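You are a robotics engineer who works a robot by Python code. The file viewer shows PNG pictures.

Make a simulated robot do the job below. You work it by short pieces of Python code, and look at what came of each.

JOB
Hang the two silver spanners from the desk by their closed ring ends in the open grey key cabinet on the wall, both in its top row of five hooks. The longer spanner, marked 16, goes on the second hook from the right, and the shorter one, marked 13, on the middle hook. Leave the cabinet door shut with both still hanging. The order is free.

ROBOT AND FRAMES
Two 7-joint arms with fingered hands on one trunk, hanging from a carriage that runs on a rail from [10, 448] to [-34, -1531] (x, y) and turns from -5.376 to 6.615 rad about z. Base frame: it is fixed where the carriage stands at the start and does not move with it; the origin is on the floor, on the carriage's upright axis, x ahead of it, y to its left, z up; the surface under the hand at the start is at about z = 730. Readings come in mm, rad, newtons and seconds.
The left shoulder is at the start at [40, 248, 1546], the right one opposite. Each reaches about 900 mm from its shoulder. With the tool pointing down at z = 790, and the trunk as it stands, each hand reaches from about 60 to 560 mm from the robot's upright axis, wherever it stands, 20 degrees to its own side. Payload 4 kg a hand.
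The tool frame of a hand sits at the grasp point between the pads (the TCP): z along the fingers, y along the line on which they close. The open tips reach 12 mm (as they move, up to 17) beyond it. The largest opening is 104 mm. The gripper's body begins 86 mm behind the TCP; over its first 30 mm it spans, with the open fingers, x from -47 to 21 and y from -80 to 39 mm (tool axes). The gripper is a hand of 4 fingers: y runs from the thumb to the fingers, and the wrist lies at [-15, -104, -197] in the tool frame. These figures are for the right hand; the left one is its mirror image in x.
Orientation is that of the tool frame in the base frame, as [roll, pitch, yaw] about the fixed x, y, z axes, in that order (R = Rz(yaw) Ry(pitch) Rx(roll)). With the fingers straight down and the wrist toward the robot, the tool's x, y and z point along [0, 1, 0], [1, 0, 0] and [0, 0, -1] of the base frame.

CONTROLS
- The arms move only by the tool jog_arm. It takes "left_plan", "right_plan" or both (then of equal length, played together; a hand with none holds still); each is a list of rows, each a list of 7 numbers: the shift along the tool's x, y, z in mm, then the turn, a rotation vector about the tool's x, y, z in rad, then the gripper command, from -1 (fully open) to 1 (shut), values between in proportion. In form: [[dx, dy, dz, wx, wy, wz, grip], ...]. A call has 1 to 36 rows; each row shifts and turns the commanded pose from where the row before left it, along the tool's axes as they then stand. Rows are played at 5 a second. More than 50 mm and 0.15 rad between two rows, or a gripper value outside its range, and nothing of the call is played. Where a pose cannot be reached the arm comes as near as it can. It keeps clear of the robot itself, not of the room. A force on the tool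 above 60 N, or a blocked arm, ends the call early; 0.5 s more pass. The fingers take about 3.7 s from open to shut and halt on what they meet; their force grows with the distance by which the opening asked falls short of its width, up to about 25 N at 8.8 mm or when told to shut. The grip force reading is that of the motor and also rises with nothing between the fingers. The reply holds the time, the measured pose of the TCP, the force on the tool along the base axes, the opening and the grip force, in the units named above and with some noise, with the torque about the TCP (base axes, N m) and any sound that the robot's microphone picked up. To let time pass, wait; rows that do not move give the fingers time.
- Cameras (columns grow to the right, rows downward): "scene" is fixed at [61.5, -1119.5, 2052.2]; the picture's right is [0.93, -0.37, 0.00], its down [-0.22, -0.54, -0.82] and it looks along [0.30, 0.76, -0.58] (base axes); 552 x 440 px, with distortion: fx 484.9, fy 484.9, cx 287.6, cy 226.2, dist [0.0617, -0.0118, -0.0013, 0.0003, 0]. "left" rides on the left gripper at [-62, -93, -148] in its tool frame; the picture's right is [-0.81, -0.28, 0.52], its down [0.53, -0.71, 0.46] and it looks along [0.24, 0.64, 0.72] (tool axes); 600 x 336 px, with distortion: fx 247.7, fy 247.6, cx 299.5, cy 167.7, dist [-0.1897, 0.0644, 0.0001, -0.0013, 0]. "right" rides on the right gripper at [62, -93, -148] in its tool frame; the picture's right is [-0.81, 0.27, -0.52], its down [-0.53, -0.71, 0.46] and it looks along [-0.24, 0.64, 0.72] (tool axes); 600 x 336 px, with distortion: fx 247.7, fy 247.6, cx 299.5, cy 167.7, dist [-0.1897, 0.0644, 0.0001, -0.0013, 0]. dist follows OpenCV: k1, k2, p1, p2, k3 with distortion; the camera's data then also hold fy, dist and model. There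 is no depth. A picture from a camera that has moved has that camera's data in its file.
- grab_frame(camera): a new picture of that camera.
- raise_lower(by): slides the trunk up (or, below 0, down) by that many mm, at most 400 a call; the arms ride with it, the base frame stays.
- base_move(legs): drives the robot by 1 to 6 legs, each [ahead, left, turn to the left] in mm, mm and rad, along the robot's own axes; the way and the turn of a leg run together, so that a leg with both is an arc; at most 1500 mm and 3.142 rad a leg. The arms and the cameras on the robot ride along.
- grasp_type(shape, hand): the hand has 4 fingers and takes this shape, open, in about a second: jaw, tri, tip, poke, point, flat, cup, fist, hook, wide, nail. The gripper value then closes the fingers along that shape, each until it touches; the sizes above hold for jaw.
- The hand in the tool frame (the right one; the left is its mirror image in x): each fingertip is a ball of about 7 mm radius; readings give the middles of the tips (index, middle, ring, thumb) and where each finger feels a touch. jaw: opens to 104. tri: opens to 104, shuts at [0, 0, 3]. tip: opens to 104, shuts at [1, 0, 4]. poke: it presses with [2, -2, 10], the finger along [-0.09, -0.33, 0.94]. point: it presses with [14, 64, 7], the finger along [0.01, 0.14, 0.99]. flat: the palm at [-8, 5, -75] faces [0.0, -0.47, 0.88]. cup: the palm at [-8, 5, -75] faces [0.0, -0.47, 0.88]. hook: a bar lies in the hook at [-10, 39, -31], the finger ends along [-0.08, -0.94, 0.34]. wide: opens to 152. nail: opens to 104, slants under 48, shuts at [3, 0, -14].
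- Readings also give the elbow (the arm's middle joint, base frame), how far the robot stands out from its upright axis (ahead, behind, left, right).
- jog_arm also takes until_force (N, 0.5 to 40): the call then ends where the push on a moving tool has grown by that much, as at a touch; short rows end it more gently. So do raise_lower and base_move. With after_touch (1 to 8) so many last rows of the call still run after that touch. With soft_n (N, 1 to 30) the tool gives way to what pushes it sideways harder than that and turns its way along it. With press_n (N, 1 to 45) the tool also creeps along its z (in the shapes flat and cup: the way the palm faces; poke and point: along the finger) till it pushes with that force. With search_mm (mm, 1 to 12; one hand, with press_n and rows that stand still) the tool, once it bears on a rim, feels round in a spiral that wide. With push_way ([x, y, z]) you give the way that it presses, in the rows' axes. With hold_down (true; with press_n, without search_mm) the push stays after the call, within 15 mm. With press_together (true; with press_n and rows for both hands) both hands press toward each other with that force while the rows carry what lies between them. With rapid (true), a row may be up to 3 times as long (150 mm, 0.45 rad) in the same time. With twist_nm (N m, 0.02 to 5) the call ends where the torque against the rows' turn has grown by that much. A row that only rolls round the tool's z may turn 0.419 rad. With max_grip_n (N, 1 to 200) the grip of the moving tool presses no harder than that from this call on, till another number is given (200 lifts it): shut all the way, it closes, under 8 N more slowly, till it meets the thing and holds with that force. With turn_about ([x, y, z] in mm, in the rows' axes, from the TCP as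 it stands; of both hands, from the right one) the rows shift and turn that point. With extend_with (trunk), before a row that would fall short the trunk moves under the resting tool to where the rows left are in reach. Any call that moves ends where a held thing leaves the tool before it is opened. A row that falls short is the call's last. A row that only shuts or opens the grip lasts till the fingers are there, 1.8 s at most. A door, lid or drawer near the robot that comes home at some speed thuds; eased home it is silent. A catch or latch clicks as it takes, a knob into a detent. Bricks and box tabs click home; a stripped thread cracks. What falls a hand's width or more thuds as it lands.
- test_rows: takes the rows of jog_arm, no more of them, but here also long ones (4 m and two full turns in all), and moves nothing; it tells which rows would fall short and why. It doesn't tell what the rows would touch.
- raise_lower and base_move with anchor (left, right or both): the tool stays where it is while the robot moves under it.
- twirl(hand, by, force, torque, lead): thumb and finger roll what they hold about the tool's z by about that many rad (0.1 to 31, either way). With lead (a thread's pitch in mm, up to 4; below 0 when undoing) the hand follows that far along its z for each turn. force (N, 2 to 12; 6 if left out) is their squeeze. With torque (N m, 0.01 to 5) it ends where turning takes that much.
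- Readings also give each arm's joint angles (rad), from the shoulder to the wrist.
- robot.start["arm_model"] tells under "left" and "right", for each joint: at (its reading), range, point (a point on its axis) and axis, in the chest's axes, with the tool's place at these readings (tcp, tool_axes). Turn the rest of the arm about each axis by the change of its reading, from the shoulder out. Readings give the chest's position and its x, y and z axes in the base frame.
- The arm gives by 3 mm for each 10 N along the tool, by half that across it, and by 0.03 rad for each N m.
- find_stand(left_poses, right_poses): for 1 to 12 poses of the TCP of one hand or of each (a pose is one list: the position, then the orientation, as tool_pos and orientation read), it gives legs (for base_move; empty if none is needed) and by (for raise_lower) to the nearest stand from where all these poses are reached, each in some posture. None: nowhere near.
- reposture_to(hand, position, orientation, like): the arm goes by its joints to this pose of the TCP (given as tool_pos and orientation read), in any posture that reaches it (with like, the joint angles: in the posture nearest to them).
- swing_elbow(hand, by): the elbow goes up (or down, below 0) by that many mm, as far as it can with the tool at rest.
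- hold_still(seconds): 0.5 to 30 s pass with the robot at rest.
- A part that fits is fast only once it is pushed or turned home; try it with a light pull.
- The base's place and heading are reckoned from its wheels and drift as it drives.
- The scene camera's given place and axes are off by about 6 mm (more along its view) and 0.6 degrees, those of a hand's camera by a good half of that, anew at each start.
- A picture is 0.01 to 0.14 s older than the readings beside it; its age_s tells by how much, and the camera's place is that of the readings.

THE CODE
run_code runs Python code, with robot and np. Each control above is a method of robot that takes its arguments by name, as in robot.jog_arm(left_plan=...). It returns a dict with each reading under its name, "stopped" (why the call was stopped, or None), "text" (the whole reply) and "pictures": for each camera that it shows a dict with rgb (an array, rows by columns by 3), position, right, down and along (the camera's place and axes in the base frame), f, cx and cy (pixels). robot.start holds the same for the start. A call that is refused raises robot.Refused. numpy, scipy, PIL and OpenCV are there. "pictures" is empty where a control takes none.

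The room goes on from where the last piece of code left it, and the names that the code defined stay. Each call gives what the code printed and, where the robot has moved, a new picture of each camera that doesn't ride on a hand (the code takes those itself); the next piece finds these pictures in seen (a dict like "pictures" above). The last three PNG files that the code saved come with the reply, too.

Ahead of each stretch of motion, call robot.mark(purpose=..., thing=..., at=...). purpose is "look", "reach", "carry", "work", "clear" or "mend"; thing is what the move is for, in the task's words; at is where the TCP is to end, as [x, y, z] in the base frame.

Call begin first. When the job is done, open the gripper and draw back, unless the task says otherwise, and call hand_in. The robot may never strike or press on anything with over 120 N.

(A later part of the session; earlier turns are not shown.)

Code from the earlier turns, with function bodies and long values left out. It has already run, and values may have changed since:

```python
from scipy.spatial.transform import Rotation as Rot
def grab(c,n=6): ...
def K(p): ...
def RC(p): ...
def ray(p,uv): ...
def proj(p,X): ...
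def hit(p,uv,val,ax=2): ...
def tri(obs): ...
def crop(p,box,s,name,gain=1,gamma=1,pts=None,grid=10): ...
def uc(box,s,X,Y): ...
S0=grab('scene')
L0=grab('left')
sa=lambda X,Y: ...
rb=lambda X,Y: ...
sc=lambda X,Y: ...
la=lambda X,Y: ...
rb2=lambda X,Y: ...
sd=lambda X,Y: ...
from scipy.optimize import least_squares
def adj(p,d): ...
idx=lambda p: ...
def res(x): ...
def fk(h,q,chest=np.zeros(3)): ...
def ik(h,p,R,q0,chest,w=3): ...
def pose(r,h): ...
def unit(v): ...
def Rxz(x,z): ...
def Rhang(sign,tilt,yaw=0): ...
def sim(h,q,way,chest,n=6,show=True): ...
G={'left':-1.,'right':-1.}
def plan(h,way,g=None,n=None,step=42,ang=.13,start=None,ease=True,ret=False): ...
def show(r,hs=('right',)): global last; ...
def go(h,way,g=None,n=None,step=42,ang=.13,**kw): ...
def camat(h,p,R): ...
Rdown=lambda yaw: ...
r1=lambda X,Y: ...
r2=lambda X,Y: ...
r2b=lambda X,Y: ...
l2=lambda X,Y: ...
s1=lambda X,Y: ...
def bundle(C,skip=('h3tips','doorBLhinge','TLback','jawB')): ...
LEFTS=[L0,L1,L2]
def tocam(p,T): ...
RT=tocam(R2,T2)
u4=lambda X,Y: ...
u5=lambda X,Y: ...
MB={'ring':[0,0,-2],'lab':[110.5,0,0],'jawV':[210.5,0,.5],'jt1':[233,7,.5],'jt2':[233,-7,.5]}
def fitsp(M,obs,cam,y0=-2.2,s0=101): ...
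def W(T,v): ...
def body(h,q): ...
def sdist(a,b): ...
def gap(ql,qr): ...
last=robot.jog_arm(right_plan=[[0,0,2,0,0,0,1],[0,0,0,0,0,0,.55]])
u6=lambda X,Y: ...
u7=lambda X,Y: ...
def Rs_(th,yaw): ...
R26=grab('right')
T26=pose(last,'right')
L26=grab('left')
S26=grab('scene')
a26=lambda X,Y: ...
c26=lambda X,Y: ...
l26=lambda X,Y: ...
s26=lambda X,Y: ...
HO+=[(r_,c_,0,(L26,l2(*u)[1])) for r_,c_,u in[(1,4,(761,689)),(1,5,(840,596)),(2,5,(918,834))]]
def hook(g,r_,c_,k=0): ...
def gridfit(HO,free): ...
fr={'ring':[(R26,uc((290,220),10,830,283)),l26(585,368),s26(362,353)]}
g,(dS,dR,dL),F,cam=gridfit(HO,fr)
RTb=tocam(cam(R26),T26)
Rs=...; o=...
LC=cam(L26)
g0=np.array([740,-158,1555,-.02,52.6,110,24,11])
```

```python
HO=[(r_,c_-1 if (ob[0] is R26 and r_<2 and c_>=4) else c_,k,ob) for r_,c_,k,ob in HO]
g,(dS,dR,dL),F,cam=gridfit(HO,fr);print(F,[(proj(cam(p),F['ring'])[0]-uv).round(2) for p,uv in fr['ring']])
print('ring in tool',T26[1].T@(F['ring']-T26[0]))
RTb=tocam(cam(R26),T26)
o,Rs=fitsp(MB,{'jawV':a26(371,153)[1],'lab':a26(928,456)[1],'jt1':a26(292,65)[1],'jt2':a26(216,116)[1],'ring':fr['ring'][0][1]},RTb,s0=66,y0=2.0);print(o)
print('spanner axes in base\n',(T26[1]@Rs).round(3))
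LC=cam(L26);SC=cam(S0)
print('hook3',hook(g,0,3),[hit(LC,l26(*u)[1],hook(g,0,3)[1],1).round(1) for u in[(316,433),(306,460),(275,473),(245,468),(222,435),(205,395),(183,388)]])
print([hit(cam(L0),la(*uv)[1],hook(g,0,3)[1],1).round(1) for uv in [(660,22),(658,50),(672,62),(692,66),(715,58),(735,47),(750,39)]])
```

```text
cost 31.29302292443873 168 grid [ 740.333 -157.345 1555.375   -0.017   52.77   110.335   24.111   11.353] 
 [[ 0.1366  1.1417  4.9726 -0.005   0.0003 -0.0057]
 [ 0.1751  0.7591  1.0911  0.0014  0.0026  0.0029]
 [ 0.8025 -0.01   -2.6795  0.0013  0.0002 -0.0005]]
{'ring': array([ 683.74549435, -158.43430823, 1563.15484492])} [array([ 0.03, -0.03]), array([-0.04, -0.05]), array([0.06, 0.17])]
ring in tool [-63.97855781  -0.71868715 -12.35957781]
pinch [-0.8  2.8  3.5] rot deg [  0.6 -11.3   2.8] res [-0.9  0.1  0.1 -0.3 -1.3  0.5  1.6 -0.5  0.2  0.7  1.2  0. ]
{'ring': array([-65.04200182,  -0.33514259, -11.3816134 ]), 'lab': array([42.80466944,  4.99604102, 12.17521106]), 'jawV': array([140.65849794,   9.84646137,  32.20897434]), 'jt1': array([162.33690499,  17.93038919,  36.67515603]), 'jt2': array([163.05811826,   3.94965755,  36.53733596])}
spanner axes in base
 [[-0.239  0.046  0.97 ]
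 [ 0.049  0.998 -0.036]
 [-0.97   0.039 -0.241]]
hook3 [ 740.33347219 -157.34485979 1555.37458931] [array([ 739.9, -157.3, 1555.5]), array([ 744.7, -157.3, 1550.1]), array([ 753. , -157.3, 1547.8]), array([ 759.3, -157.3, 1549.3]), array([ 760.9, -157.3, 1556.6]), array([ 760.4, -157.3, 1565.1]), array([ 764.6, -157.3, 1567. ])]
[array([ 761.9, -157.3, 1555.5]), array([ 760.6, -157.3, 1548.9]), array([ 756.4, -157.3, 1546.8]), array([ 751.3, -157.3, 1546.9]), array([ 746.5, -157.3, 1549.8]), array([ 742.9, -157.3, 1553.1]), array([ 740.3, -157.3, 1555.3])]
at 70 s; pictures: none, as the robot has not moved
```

```python
def shift(ds,g_=None,**kw):
    R=pose(last,'right')[1];g_=G['right'] if g_ is None else g_;G['right']=g_
    return show(robot.jog_arm(right_plan=[[float(v) for v in np.r_[R.T@np.array(d,float),0,0,0,g_]] for d in ds],**kw))
H3=hook(g,0,3);H4=hook(g,0,4);n_=(T26[1]@Rs)[:,2];mid=F['ring']+4*n_
d=H3-12*unit([.97,-.017,-.24])-mid;print(d)
robot.mark(purpose='carry',thing='shorter spanner, marked 13',at=[730,-157,1483])
shift([d*.25,d*.35,d*.28,d*.12])
def look3(bR=(310,220,400,290),bL=(400,65,470,125),bS=(375,100,430,150)):
    global Rn,Ln,Sn,Tn
    Rn=grab('right');Tn=pose(last,'right');Ln=grab('left');Sn=grab('scene')
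    crop(Rn,bR,10,'a.png',gamma=.85);crop(Ln,bL,12,'b.png',gain=1.6);crop(Sn,bS,14,'c.png')
look3()
```

```text
[41.06169599  1.43557409 -3.93340396]
t 71.7 stopped None chest [-0.2, 0.6, 1290.8]
{'tool_pos': [711.1, -157.2, 1494.8], 'orientation': [-3.13, 1.136, 3.134], 'contact_force': [0.3, -0.3, -1.2], 'ft_torque': [0.0, 0.0, 0.0], 'width': 10.6, 'grasp_force': 6.9, 'shape': 'tri', 'fingertips': [[7.6, 13.8, 3.5], [-8.1, 13.0, 4.6], [-25.3, -3.8, -65.6], [0.3, -9.4, 2.1]], 'touch': [[7.1, 8.1, 5.4], [-8.8, 8.0, 3.1], None, [0.3, -4.0, 3.1]], 'joint angles': [1.873, 0.644, -1.171, 1.278, -1.522, 0.967, 1.876], 'elbow': [300.5, -423.7, 1386.9]}
{"right joints allow a turn about the tool's z of": [0.698, -4.887]}
at 72 s; pictures: scene, a.png, b.png, c.png
```

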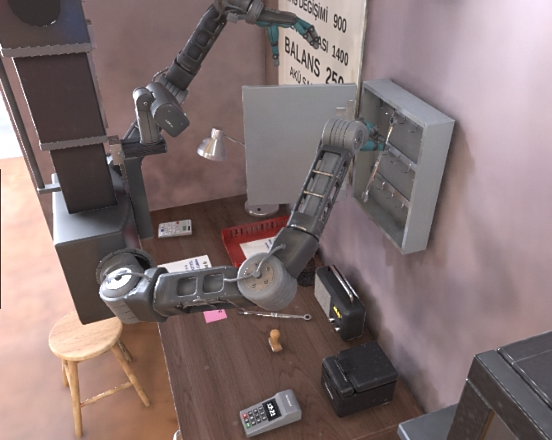

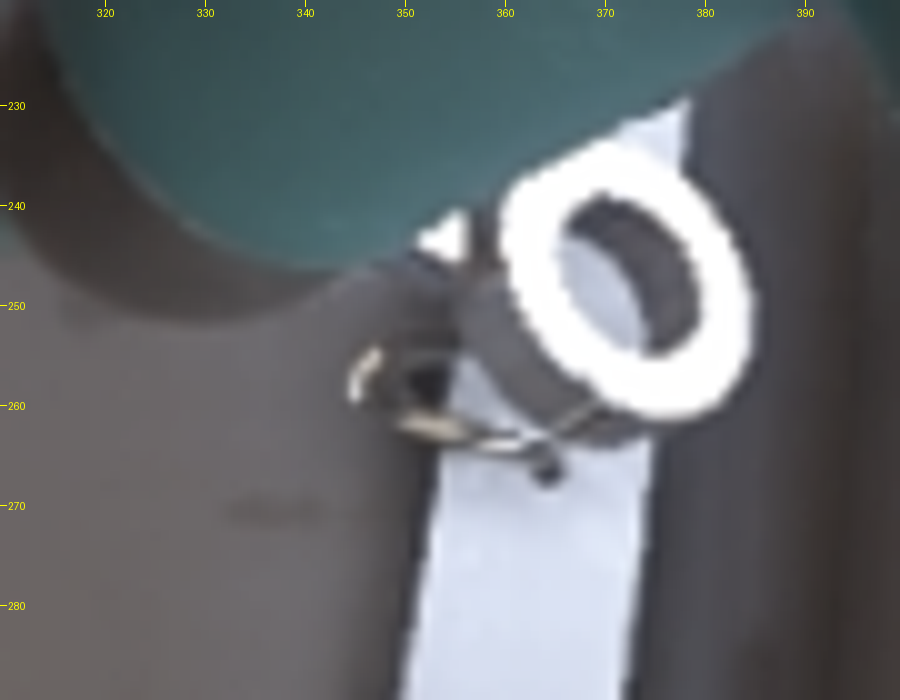

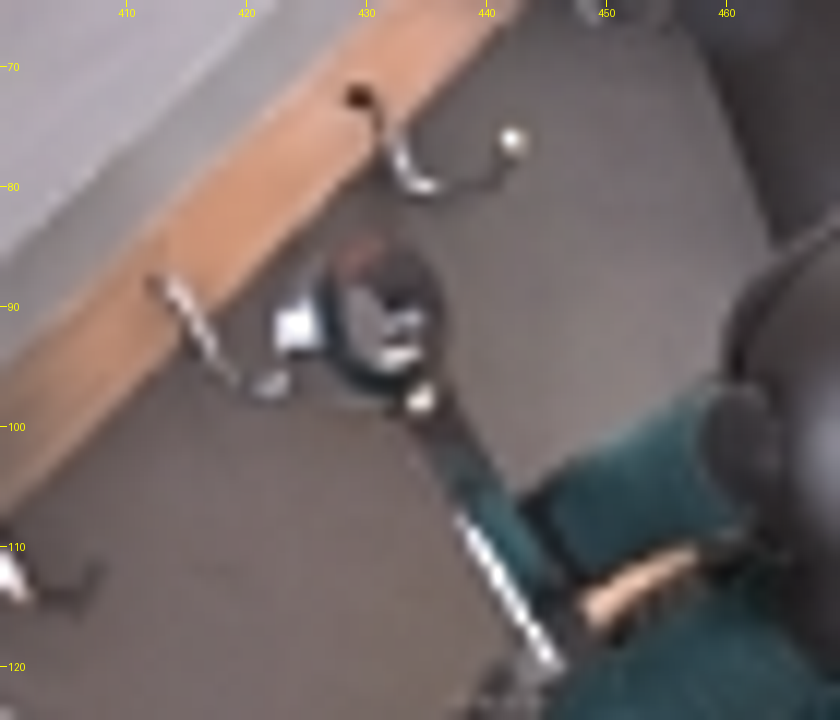

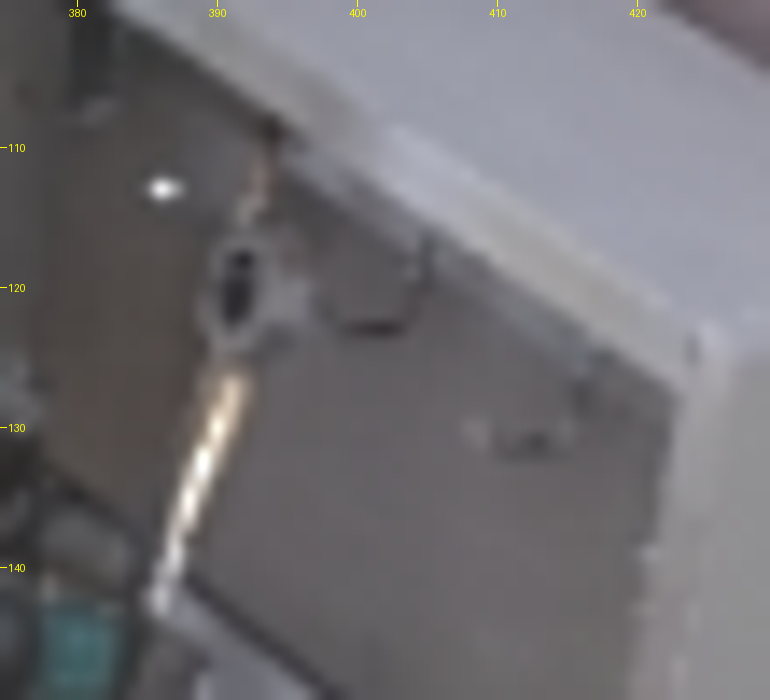

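```python
def fromtool(c,T):
    q=dict(c);q['position']=T[0]+T[1]@c['position']
    for k in['right','down','along']:q[k]=T[1]@c[k]
    return q
Rc=adj(Rn,dR);e=proj(Rc,hook(g,0,3,1))[0]-uc((310,220),10,548,472);print('root err px',e)
ro=[(Rc,np.array(uc((310,220),10,629,274))+e),(LC,uc((400,65),12,380,318)),(SC,uc((375,100),14,238,288))]
P_,res_=tri(ro);print(P_,res_,tri(ro[:2]),tri(ro[1:]))
nn=unit([.97,-.017,-.24]);uu=unit([.24,0,.97]);ss=np.cross(uu,nn)
m=P_+4*nn-H3;print('n,u,s',m@nn,m@uu,m@ss)
print('by kinematics',W(Tn,T26[1].T@(F['ring']-T26[0])))
```

```text
root err px [ 1.52328322 -0.80024743]
[ 725.9 -155.6 1559.5] [0.3, 0.1, 0.3] (array([ 726. , -155.8, 1559.3]), [0.1, 0.1]) (array([ 725.7, -155.4, 1559.6]), [0.1, 0.1])
n,u,s -11.029332228040406 0.5380187123663263 1.4894217988790017
by kinematics [ 726.82819568 -157.89479939 1558.0350587 ]
at 72 s; pictures: none, as the robot has not moved
```

```python
nus=lambda n,u,s=0:n*nn+u*uu+s*ss
shift([nus(5,-.5,-1.2),nus(5,-.7)])
look3()
```

```text
t 72.5 stopped None chest [-0.2, 0.6, 1290.8]
{'tool_pos': [718.8, -158.2, 1490.5], 'orientation': [-3.13, 1.136, 3.134], 'contact_force': [0.6, -0.3, -1.5], 'ft_torque': [0.01, -0.01, 0.02], 'width': 10.4, 'grasp_force': 7.1, 'shape': 'tri', 'fingertips': [[7.6, 13.8, 3.5], [-8.1, 13.0, 4.6], [-25.3, -3.8, -65.6], [0.3, -9.4, 2.1]], 'touch': [[7.7, 8.1, 4.5], [-9.0, 7.5, 4.3], None, [-0.6, -4.7, 2.7]], 'joint angles': [1.864, 0.628, -1.169, 1.243, -1.518, 0.962, 1.848], 'elbow': [300.8, -415.3, 1383.1]}
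{"right joints allow a turn about the tool's z of": [0.698, -5.934]}
at 72 s; pictures: scene, a.png, b.png, c.png
```

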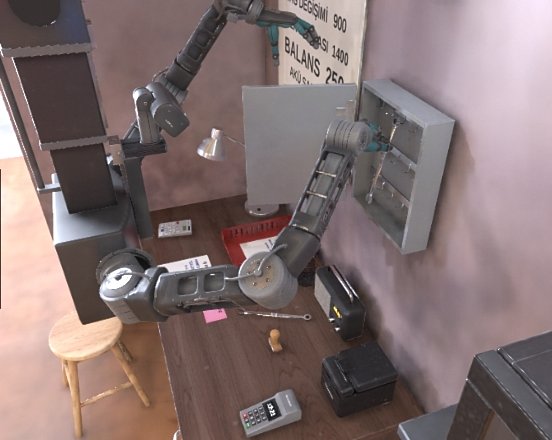

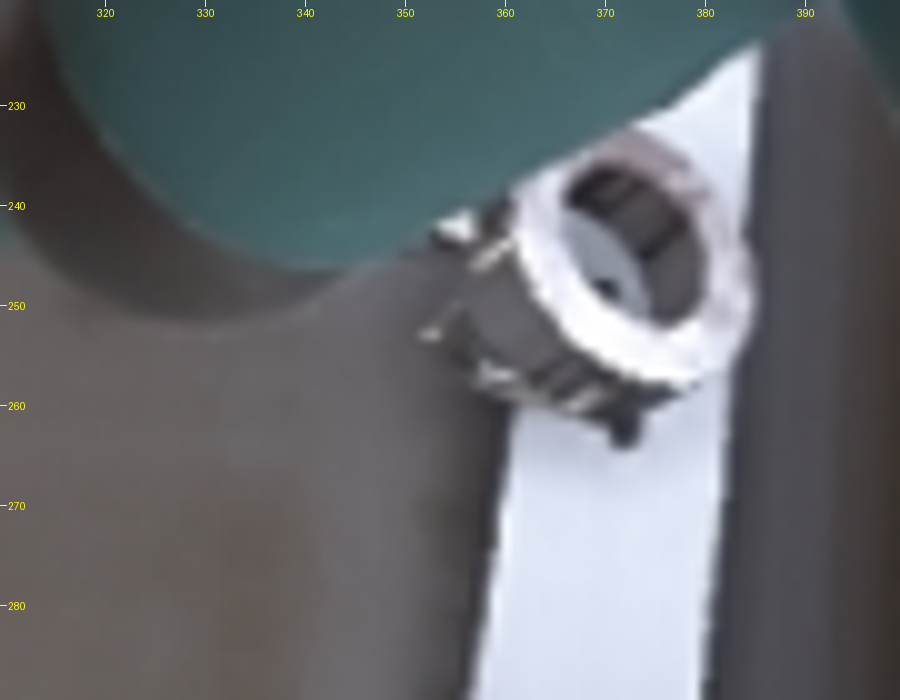

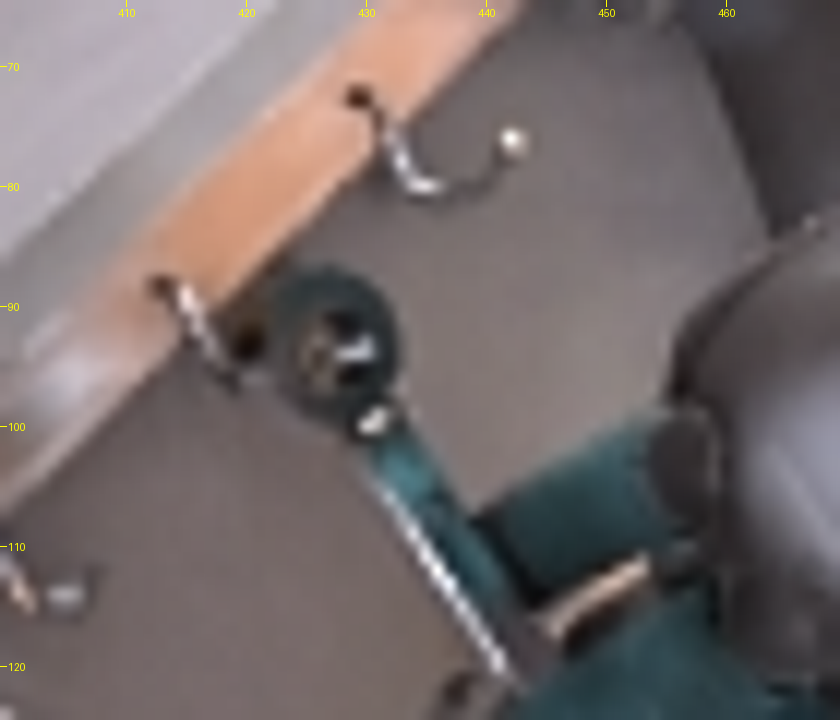

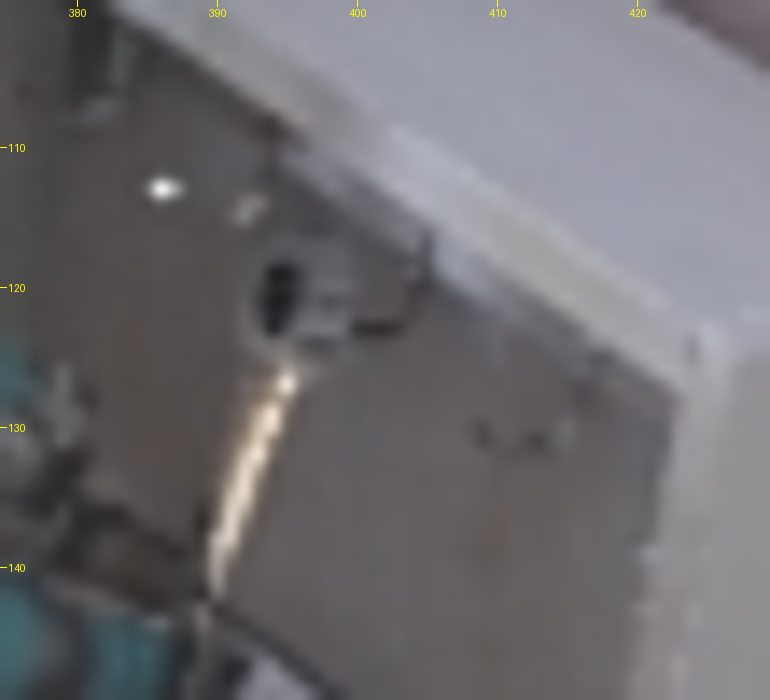

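```python
Rc=adj(Rn,dR);e=proj(Rc,hook(g,0,3,1))[0]-uc((310,220),10,624,433);print('root err px',e,'tip pred',(proj(Rc,H3)[0]-e-[310,220]+.5)*10)
ro=[(Rc,np.array(uc((310,220),10,636,245))+e),(LC,uc((400,65),12,332,348)),(SC,uc((375,100),14,279,298))]
P_,res_=tri(ro);print(P_,res_,tri(ro[:2]),tri(ro[1:]))
m=P_+4*nn-H3;m=np.array([m@nn,m@uu,m@ss]);print('n,u,s',m)
```

```text
root err px [ 1.22333346 -0.32649156] tip pred [601.70256525 294.91664259]
[ 735.4 -154.6 1555.9] [0.2, 0.2, 0.1] (array([ 735.4, -154.6, 1555.9]), [0.2, 0.2]) (array([ 735.4, -154.4, 1555.8]), [0.1, 0.1])
n,u,s [-0.96123415 -0.67489131  2.66085269]
at 72 s; pictures: none, as the robot has not moved
```

```python
shift([nus(3,-.5,-2.2),nus(3.5,-1.2),nus(3.5,-1.7),nus(2.5,-1.8),nus(0.5,-2)])
look3()
```

```text
t 73.9 stopped None chest [0.1, 0.6, 1290.8]
{'tool_pos': [729.9, -160.1, 1484.1], 'orientation': [3.14, 1.137, 3.124], 'contact_force': [0.2, -1.4, 2.3], 'ft_torque': [0.01, -0.02, -0.01], 'width': 9.6, 'grasp_force': 7.2, 'shape': 'tri', 'fingertips': [[6.7, 12.1, 3.8], [-8.1, 13.0, 4.6], [-25.3, -3.8, -65.6], [-1.1, -9.0, 1.9]], 'touch': [[6.6, 8.9, 8.0], [-7.7, 7.5, 3.0], None, [-1.9, -3.7, 3.2]], 'joint angles': [1.847, 0.618, -1.168, 1.213, -1.513, 0.946, 1.817], 'elbow': [306.9, -414.4, 1380.2]}
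{"right joints allow a turn about the tool's z of": [0.698, -4.712]}
at 74 s; pictures: scene, a.png, b.png, c.png
```

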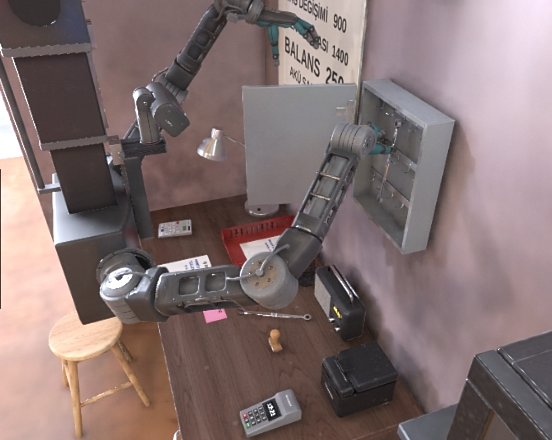

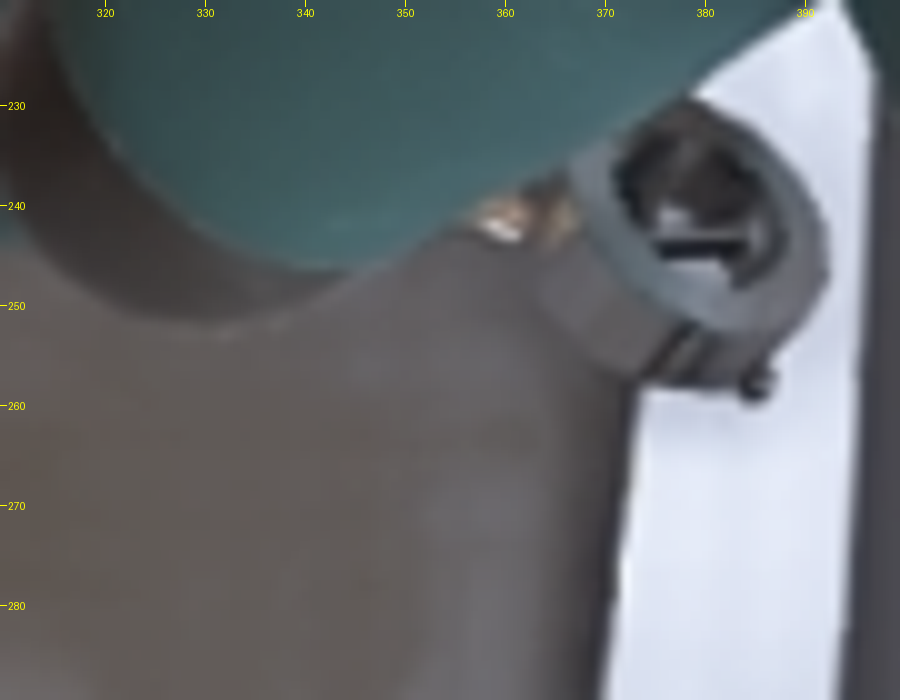

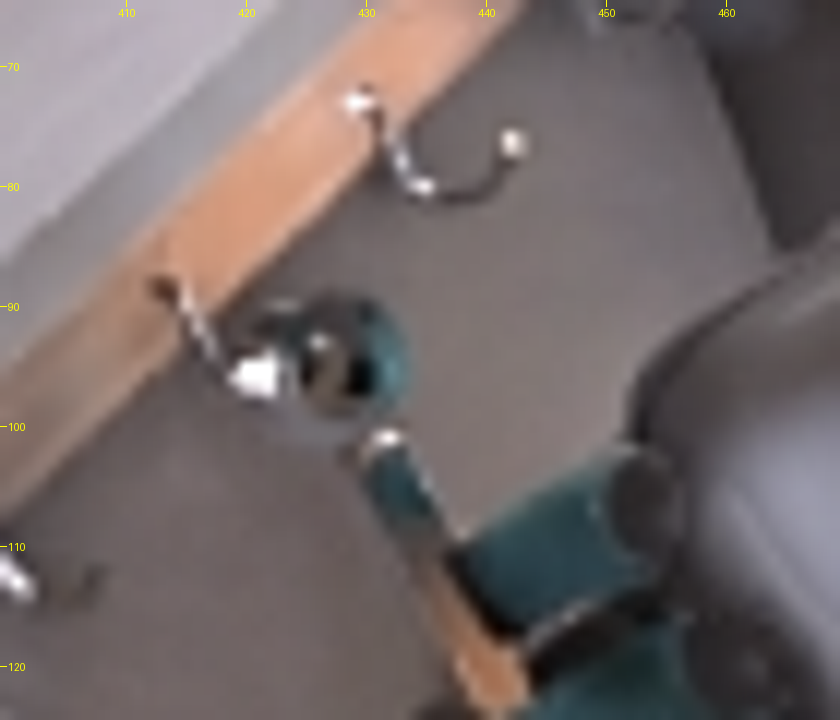

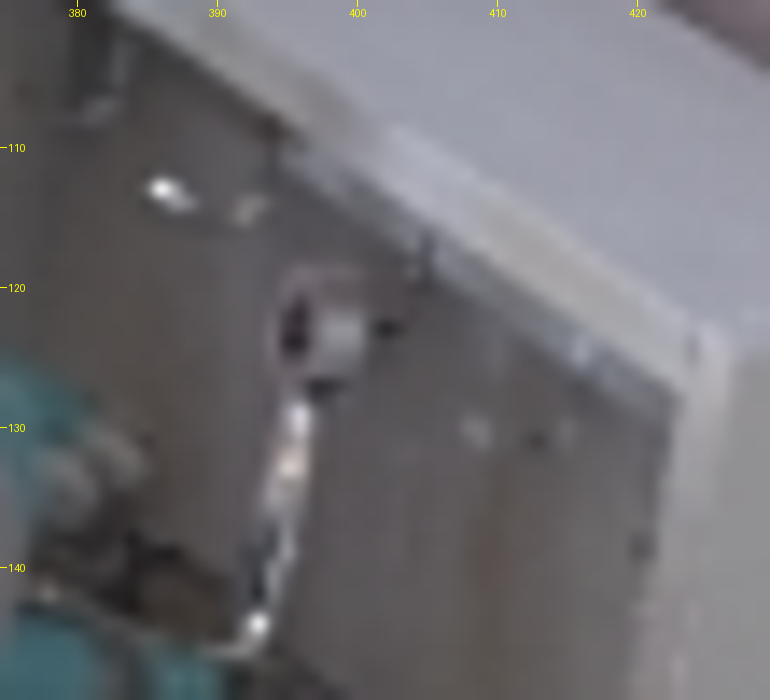

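```python
Rc=adj(Rn,dR);e=proj(Rc,hook(g,0,3,1))[0]-uc((310,220),10,755,388);print('root err px',e,'tip pred',(proj(Rc,H3)[0]-e-[310,220]+.5)*10)
ro=[(Rc,np.array(uc((310,220),10,700,214))+e),(LC,uc((400,65),12,338,364)),(SC,uc((375,100),14,296,328))]
P_,res_=tri(ro);print(P_,res_,tri(ro[:2]),tri(ro[1:]),H3)
crop(Rn,(60,90,410,300),3,'a.png',gamma=.8,pts=proj(Rc,[hook(g,r_,3) for r_ in range(3)])-e);crop(Sn,(355,105,430,225),8,'b.png',pts=proj(SC,[hook(g,r_,3) for r_ in range(3)]));crop(Ln,(400,70,500,170),9,'c.png',gain=1.6,pts=proj(LC,[hook(g,r_,3) for r_ in range(3)]))
```

```text
root err px [ 0.5334297 -0.7666891] tip pred [744.44805938 240.89202428]
[ 738.3 -157.2 1551. ] [0.2, 0.3, 0.3] (array([ 738.5, -157.2, 1551. ]), [0.2, 0.2]) (array([ 738.1, -157.1, 1551.1]), [0.2, 0.2]) [ 740.33347219 -157.34485979 1555.37458931]
at 74 s; pictures: a.png, b.png, c.png
```

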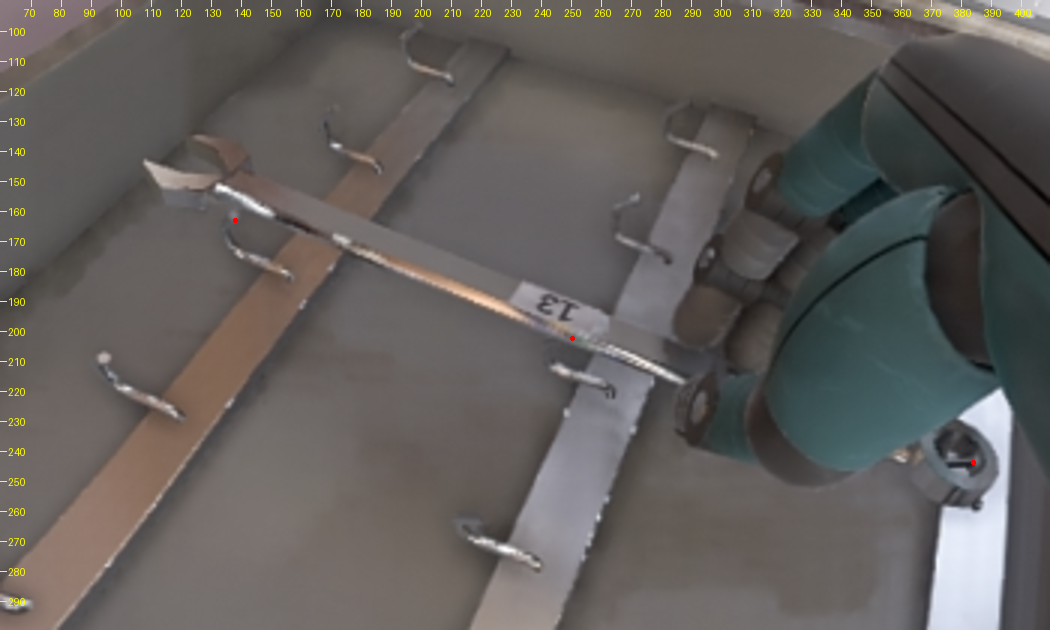

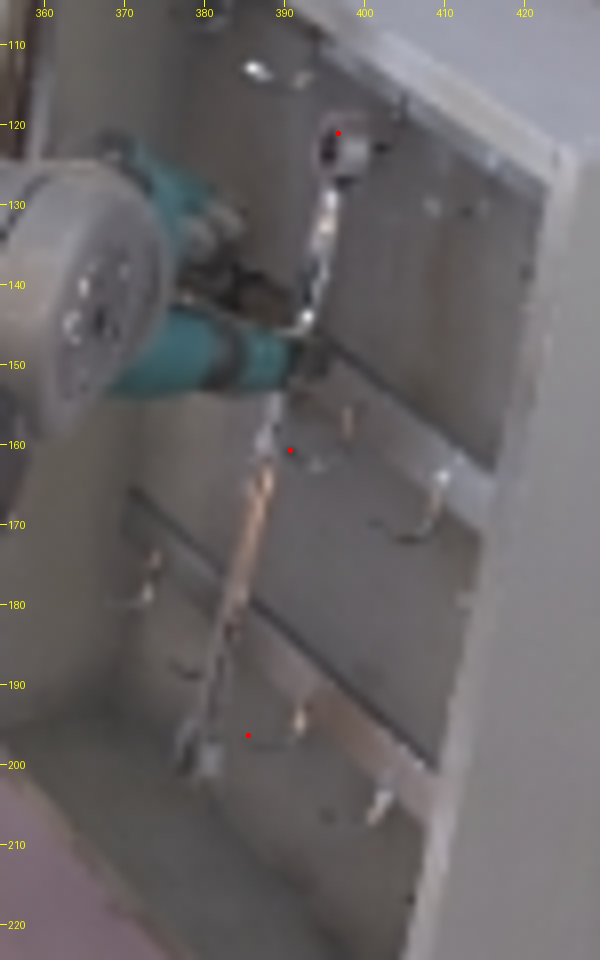

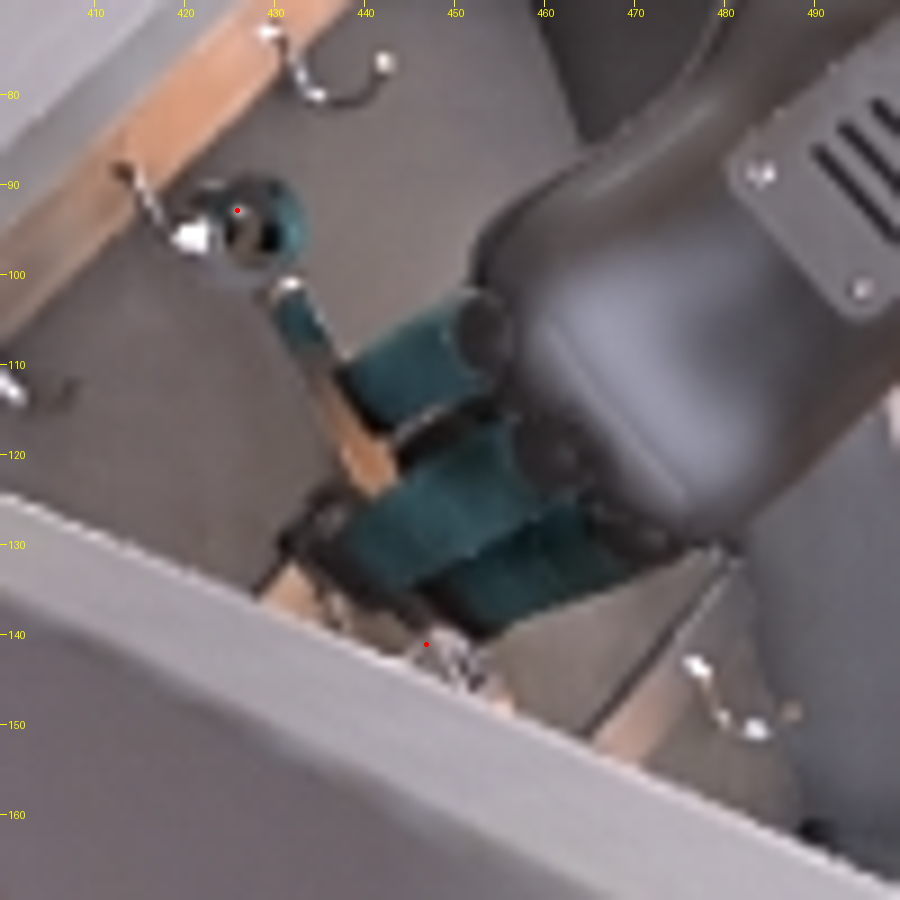

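```python
ua=lambda X,Y:np.array(uc((60,90),3,X,Y))+e
print('label',tri([(Rc,ua(559,307)),(LC,uc((400,70),9,457,662))]),hook(g,1,3),hook(g,2,3))
print('jawV',tri([(Rc,ua(228,172)),(SC,uc((355,105),8,197,735))]))
o,Rs=fitsp(MB,{'jawV':ua(228,172),'lab':ua(559,307),'jt1':ua(188,135),'jt2':ua(143,158),'ring':ro[0][1]},tocam(Rc,Tn),s0=66,y0=2.0)
for k in o:print(k,W(Tn,o[k]).round(1))
print((Tn[1]@Rs).round(3))
```

```text
label (array([ 731.9, -155.4, 1441.5]), [1.4, 1.4]) [ 740.33347219 -157.34485979 1445.03945349] [ 740.33347219 -157.34485979 1334.70431767]
jawV (array([ 721.9, -153.7, 1337.3]), [0.2, 0.2])
pinch [-2.4  2.9  2.5] rot deg [ 14.6 -18.9   0.4] res [ 0.8  0.6 -1.1  0.5 -2.6 -0.1  1.8 -0.8  0.8  0.3  1.3  0.5]
ring [ 738.2 -157.4 1551.1]
lab [ 728.6 -156.8 1441. ]
jawV [ 718.6 -156.  1341.5]
jt1 [ 718.2 -149.  1318.9]
jt2 [ 714.4 -162.5 1319.2]
[[-0.104  0.269  0.957]
 [ 0.01   0.963 -0.27 ]
 [-0.995 -0.019 -0.103]]
at 74 s; pictures: none, as the robot has not moved
```

```python
shift([[0,.7,3],[1.5,0,.3],[2,0,-.3]])
look3()
```

```text
t 74.8 stopped None chest [-0.3, 0.7, 1290.8]
{'tool_pos': [733.2, -159.7, 1484.9], 'orientation': [-3.134, 1.136, 3.132], 'contact_force': [0.0, 0.7, -1.1], 'ft_torque': [-0.01, 0.05, 0.01], 'width': 9.7, 'grasp_force': 7.1, 'shape': 'tri', 'fingertips': [[6.7, 12.1, 3.8], [-7.6, 12.6, 3.8], [-25.3, -3.8, -65.6], [-0.1, -8.7, 2.7]], 'touch': [[6.0, 10.3, 7.7], [-7.8, 7.3, 2.0], None, [-1.5, -3.2, 3.6]], 'joint angles': [1.85, 0.602, -1.168, 1.187, -1.51, 0.951, 1.805], 'elbow': [308.8, -409.8, 1382.4]}
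{"right joints allow a turn about the tool's z of": [0.698, -1.92]}
at 75 s; pictures: scene, a.png, b.png, c.png
```

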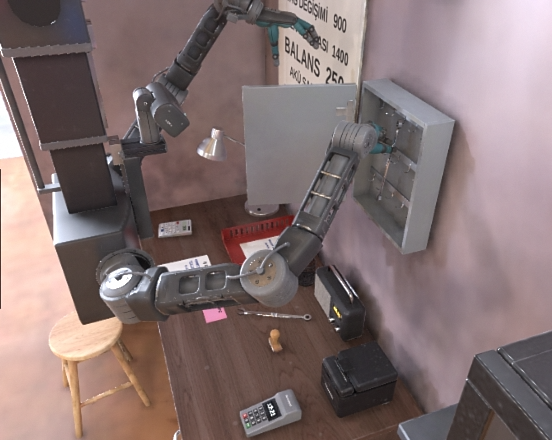

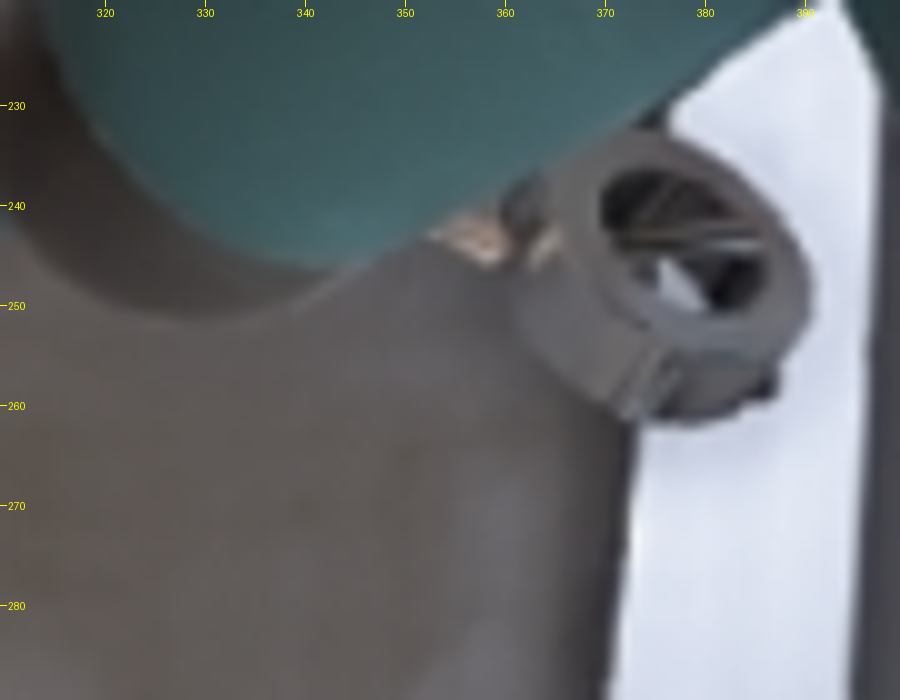

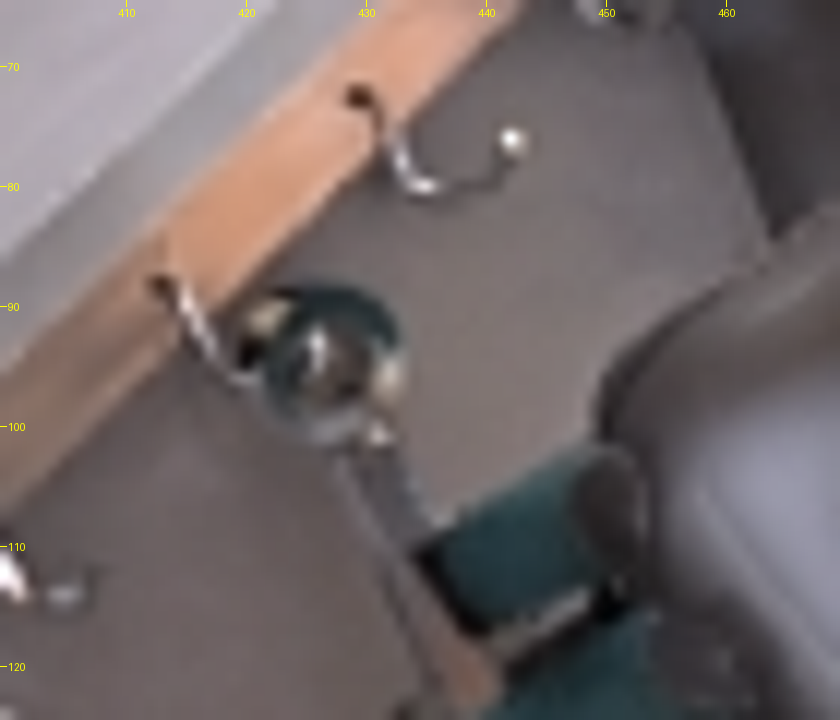

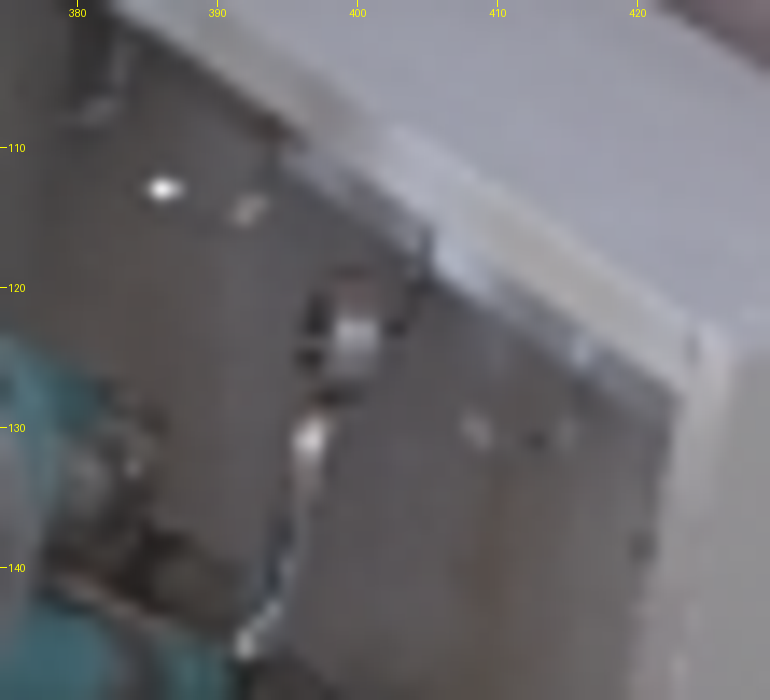

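```python
shift([[2,0.5,-.3],[2.5,0,-1.2]])
look3()
```

```text
t 75.7 stopped None chest [-0.4, 0.6, 1290.8]
{'tool_pos': [736.8, -159.2, 1484.5], 'orientation': [-3.138, 1.136, 3.129], 'contact_force': [-3.7, 0.4, 0.6], 'ft_torque': [0.0, 0.03, 0.05], 'width': 9.5, 'grasp_force': 6.6, 'shape': 'tri', 'fingertips': [[8.0, 12.3, 4.1], [-8.6, 14.2, 5.1], [-25.3, -3.8, -65.6], [1.3, -7.7, 2.4]], 'touch': [[6.3, 9.2, 8.8], [-8.6, 9.1, 4.1], None, [-0.1, -3.0, 4.2]], 'joint angles': [1.85, 0.592, -1.166, 1.169, -1.506, 0.951, 1.794], 'elbow': [311.7, -403.1, 1381.6]}
{"right joints allow a turn about the tool's z of": [0.698, -1.222]}
at 76 s; pictures: scene, a.png, b.png, c.png
```

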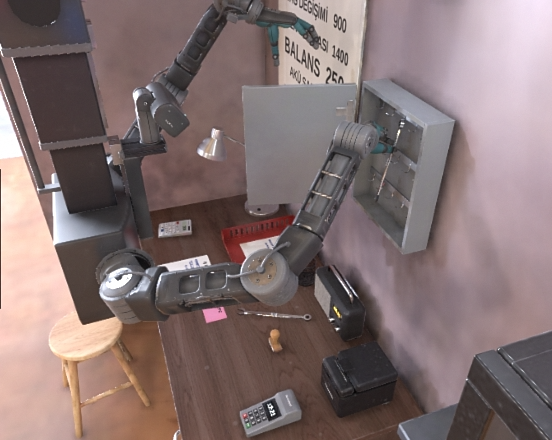

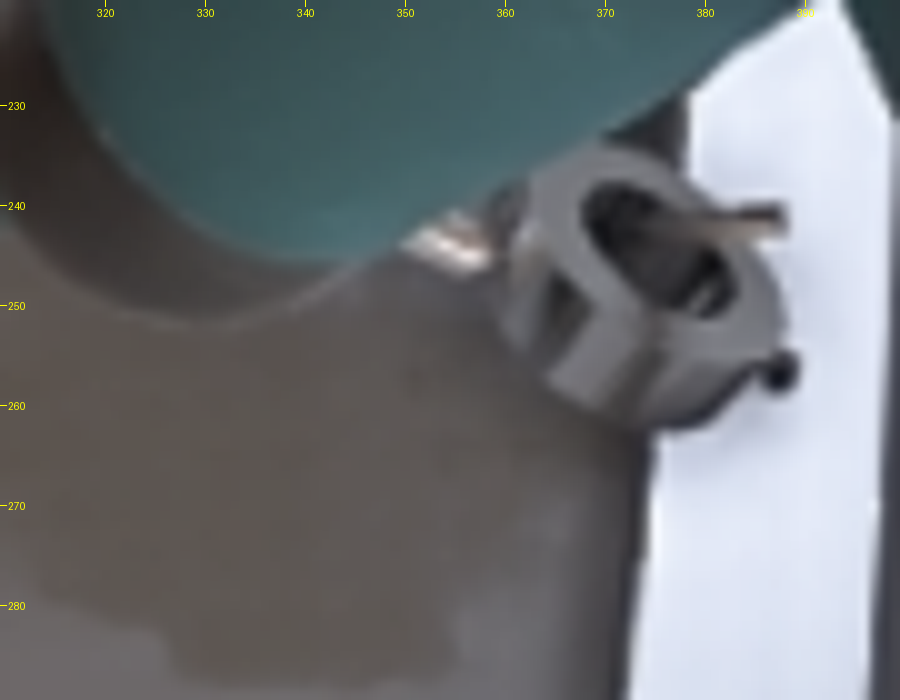

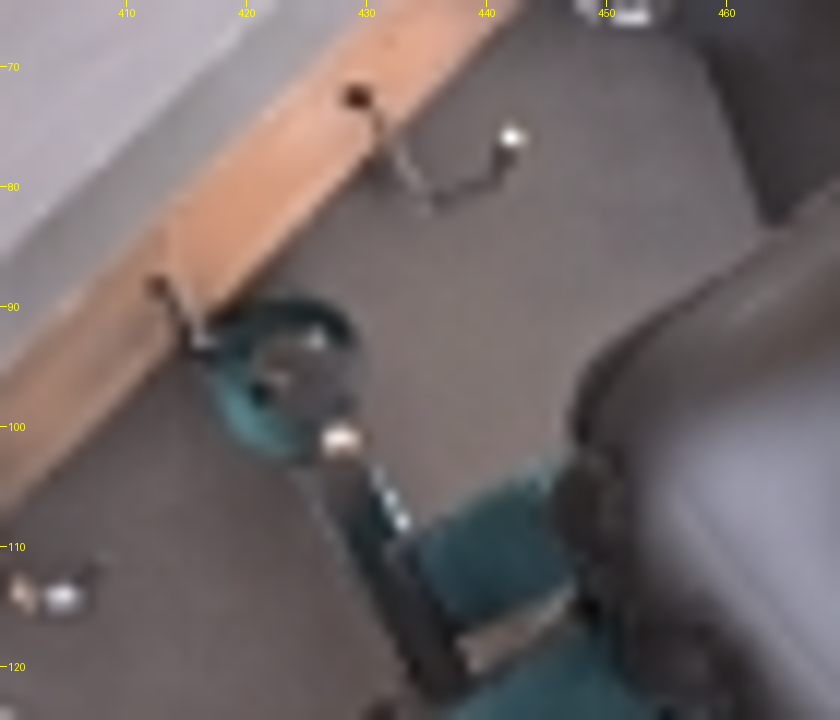

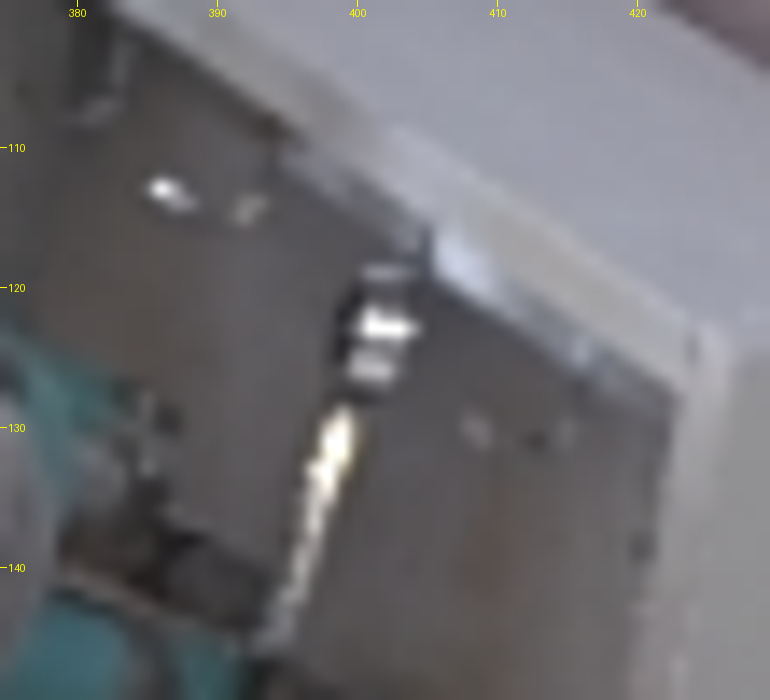

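```python
shift([[-.3,0,-2],[-.3,0,-2]])
robot.mark(purpose='clear',thing='shorter spanner, marked 13',at=[670,-160,1490])
R=pose(last,'right')[1]
rows=[[0,0,0,0,0,0,.65],[0,0,0,0,0,0,.4]]+[[float(v) for v in np.r_[R.T@np.array(d,float),0,0,0,.4]] for d in[[-10,0,2],[-25,0,2],[-30,0,0]]]
r=show(robot.jog_arm(right_plan=rows));G['right']=.4
look3((60,90,410,330),(395,50,505,170),(355,100,435,235))
crop(Rn,(60,90,410,330),3,'a.png',gamma=.8);crop(Ln,(395,50,505,170),8,'b.png',gain=1.6);crop(Sn,(355,100,435,235),7,'c.png')
```

```text
t 76.4 stopped None chest [-0.1, 0.7, 1290.8]
{'tool_pos': [737.1, -158.7, 1482.4], 'orientation': [-3.14, 1.139, 3.131], 'contact_force': [-1.4, 2.6, 2.8], 'ft_torque': [0.0, 0.0, 0.0], 'width': 9.2, 'grasp_force': 6.9, 'shape': 'tri', 'fingertips': [[8.0, 12.3, 4.1], [-8.1, 13.5, 5.0], [-25.3, -3.8, -65.6], [0.1, -8.3, 2.6]], 'touch': [[5.8, 10.0, 8.9], [-7.3, 9.3, 5.6], None, [-1.3, -3.3, 4.5]], 'joint angles': [1.843, 0.6, -1.166, 1.185, -1.51, 0.942, 1.798], 'elbow': [310.8, -409.8, 1382.1]}
{"right joints allow a turn about the tool's z of": [0.698, -1.92]}
t 79.5 stopped None chest [-0.1, 0.6, 1290.8]
{'tool_pos': [671.1, -158.7, 1484.4], 'orientation': [-3.137, 1.14, 3.13], 'contact_force': [0.0, -0.4, 0.3], 'ft_torque': [0.01, 0.0, -0.04], 'width': 32.0, 'grasp_force': 0.0, 'shape': 'tri', 'fingertips': [[8.6, 21.1, 3.1], [-9.2, 23.4, 3.9], [-24.5, -6.8, -55.2], [0.0, -22.8, 2.8]], 'joint angles': [1.854, 0.756, -1.162, 1.482, -1.559, 0.962, 1.991], 'elbow': [283.7, -451.2, 1375.8]}
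{"right joints allow a turn about the tool's z of": [0.698, -5.76]}
at 80 s; pictures: scene, a.png, b.png, c.png
```

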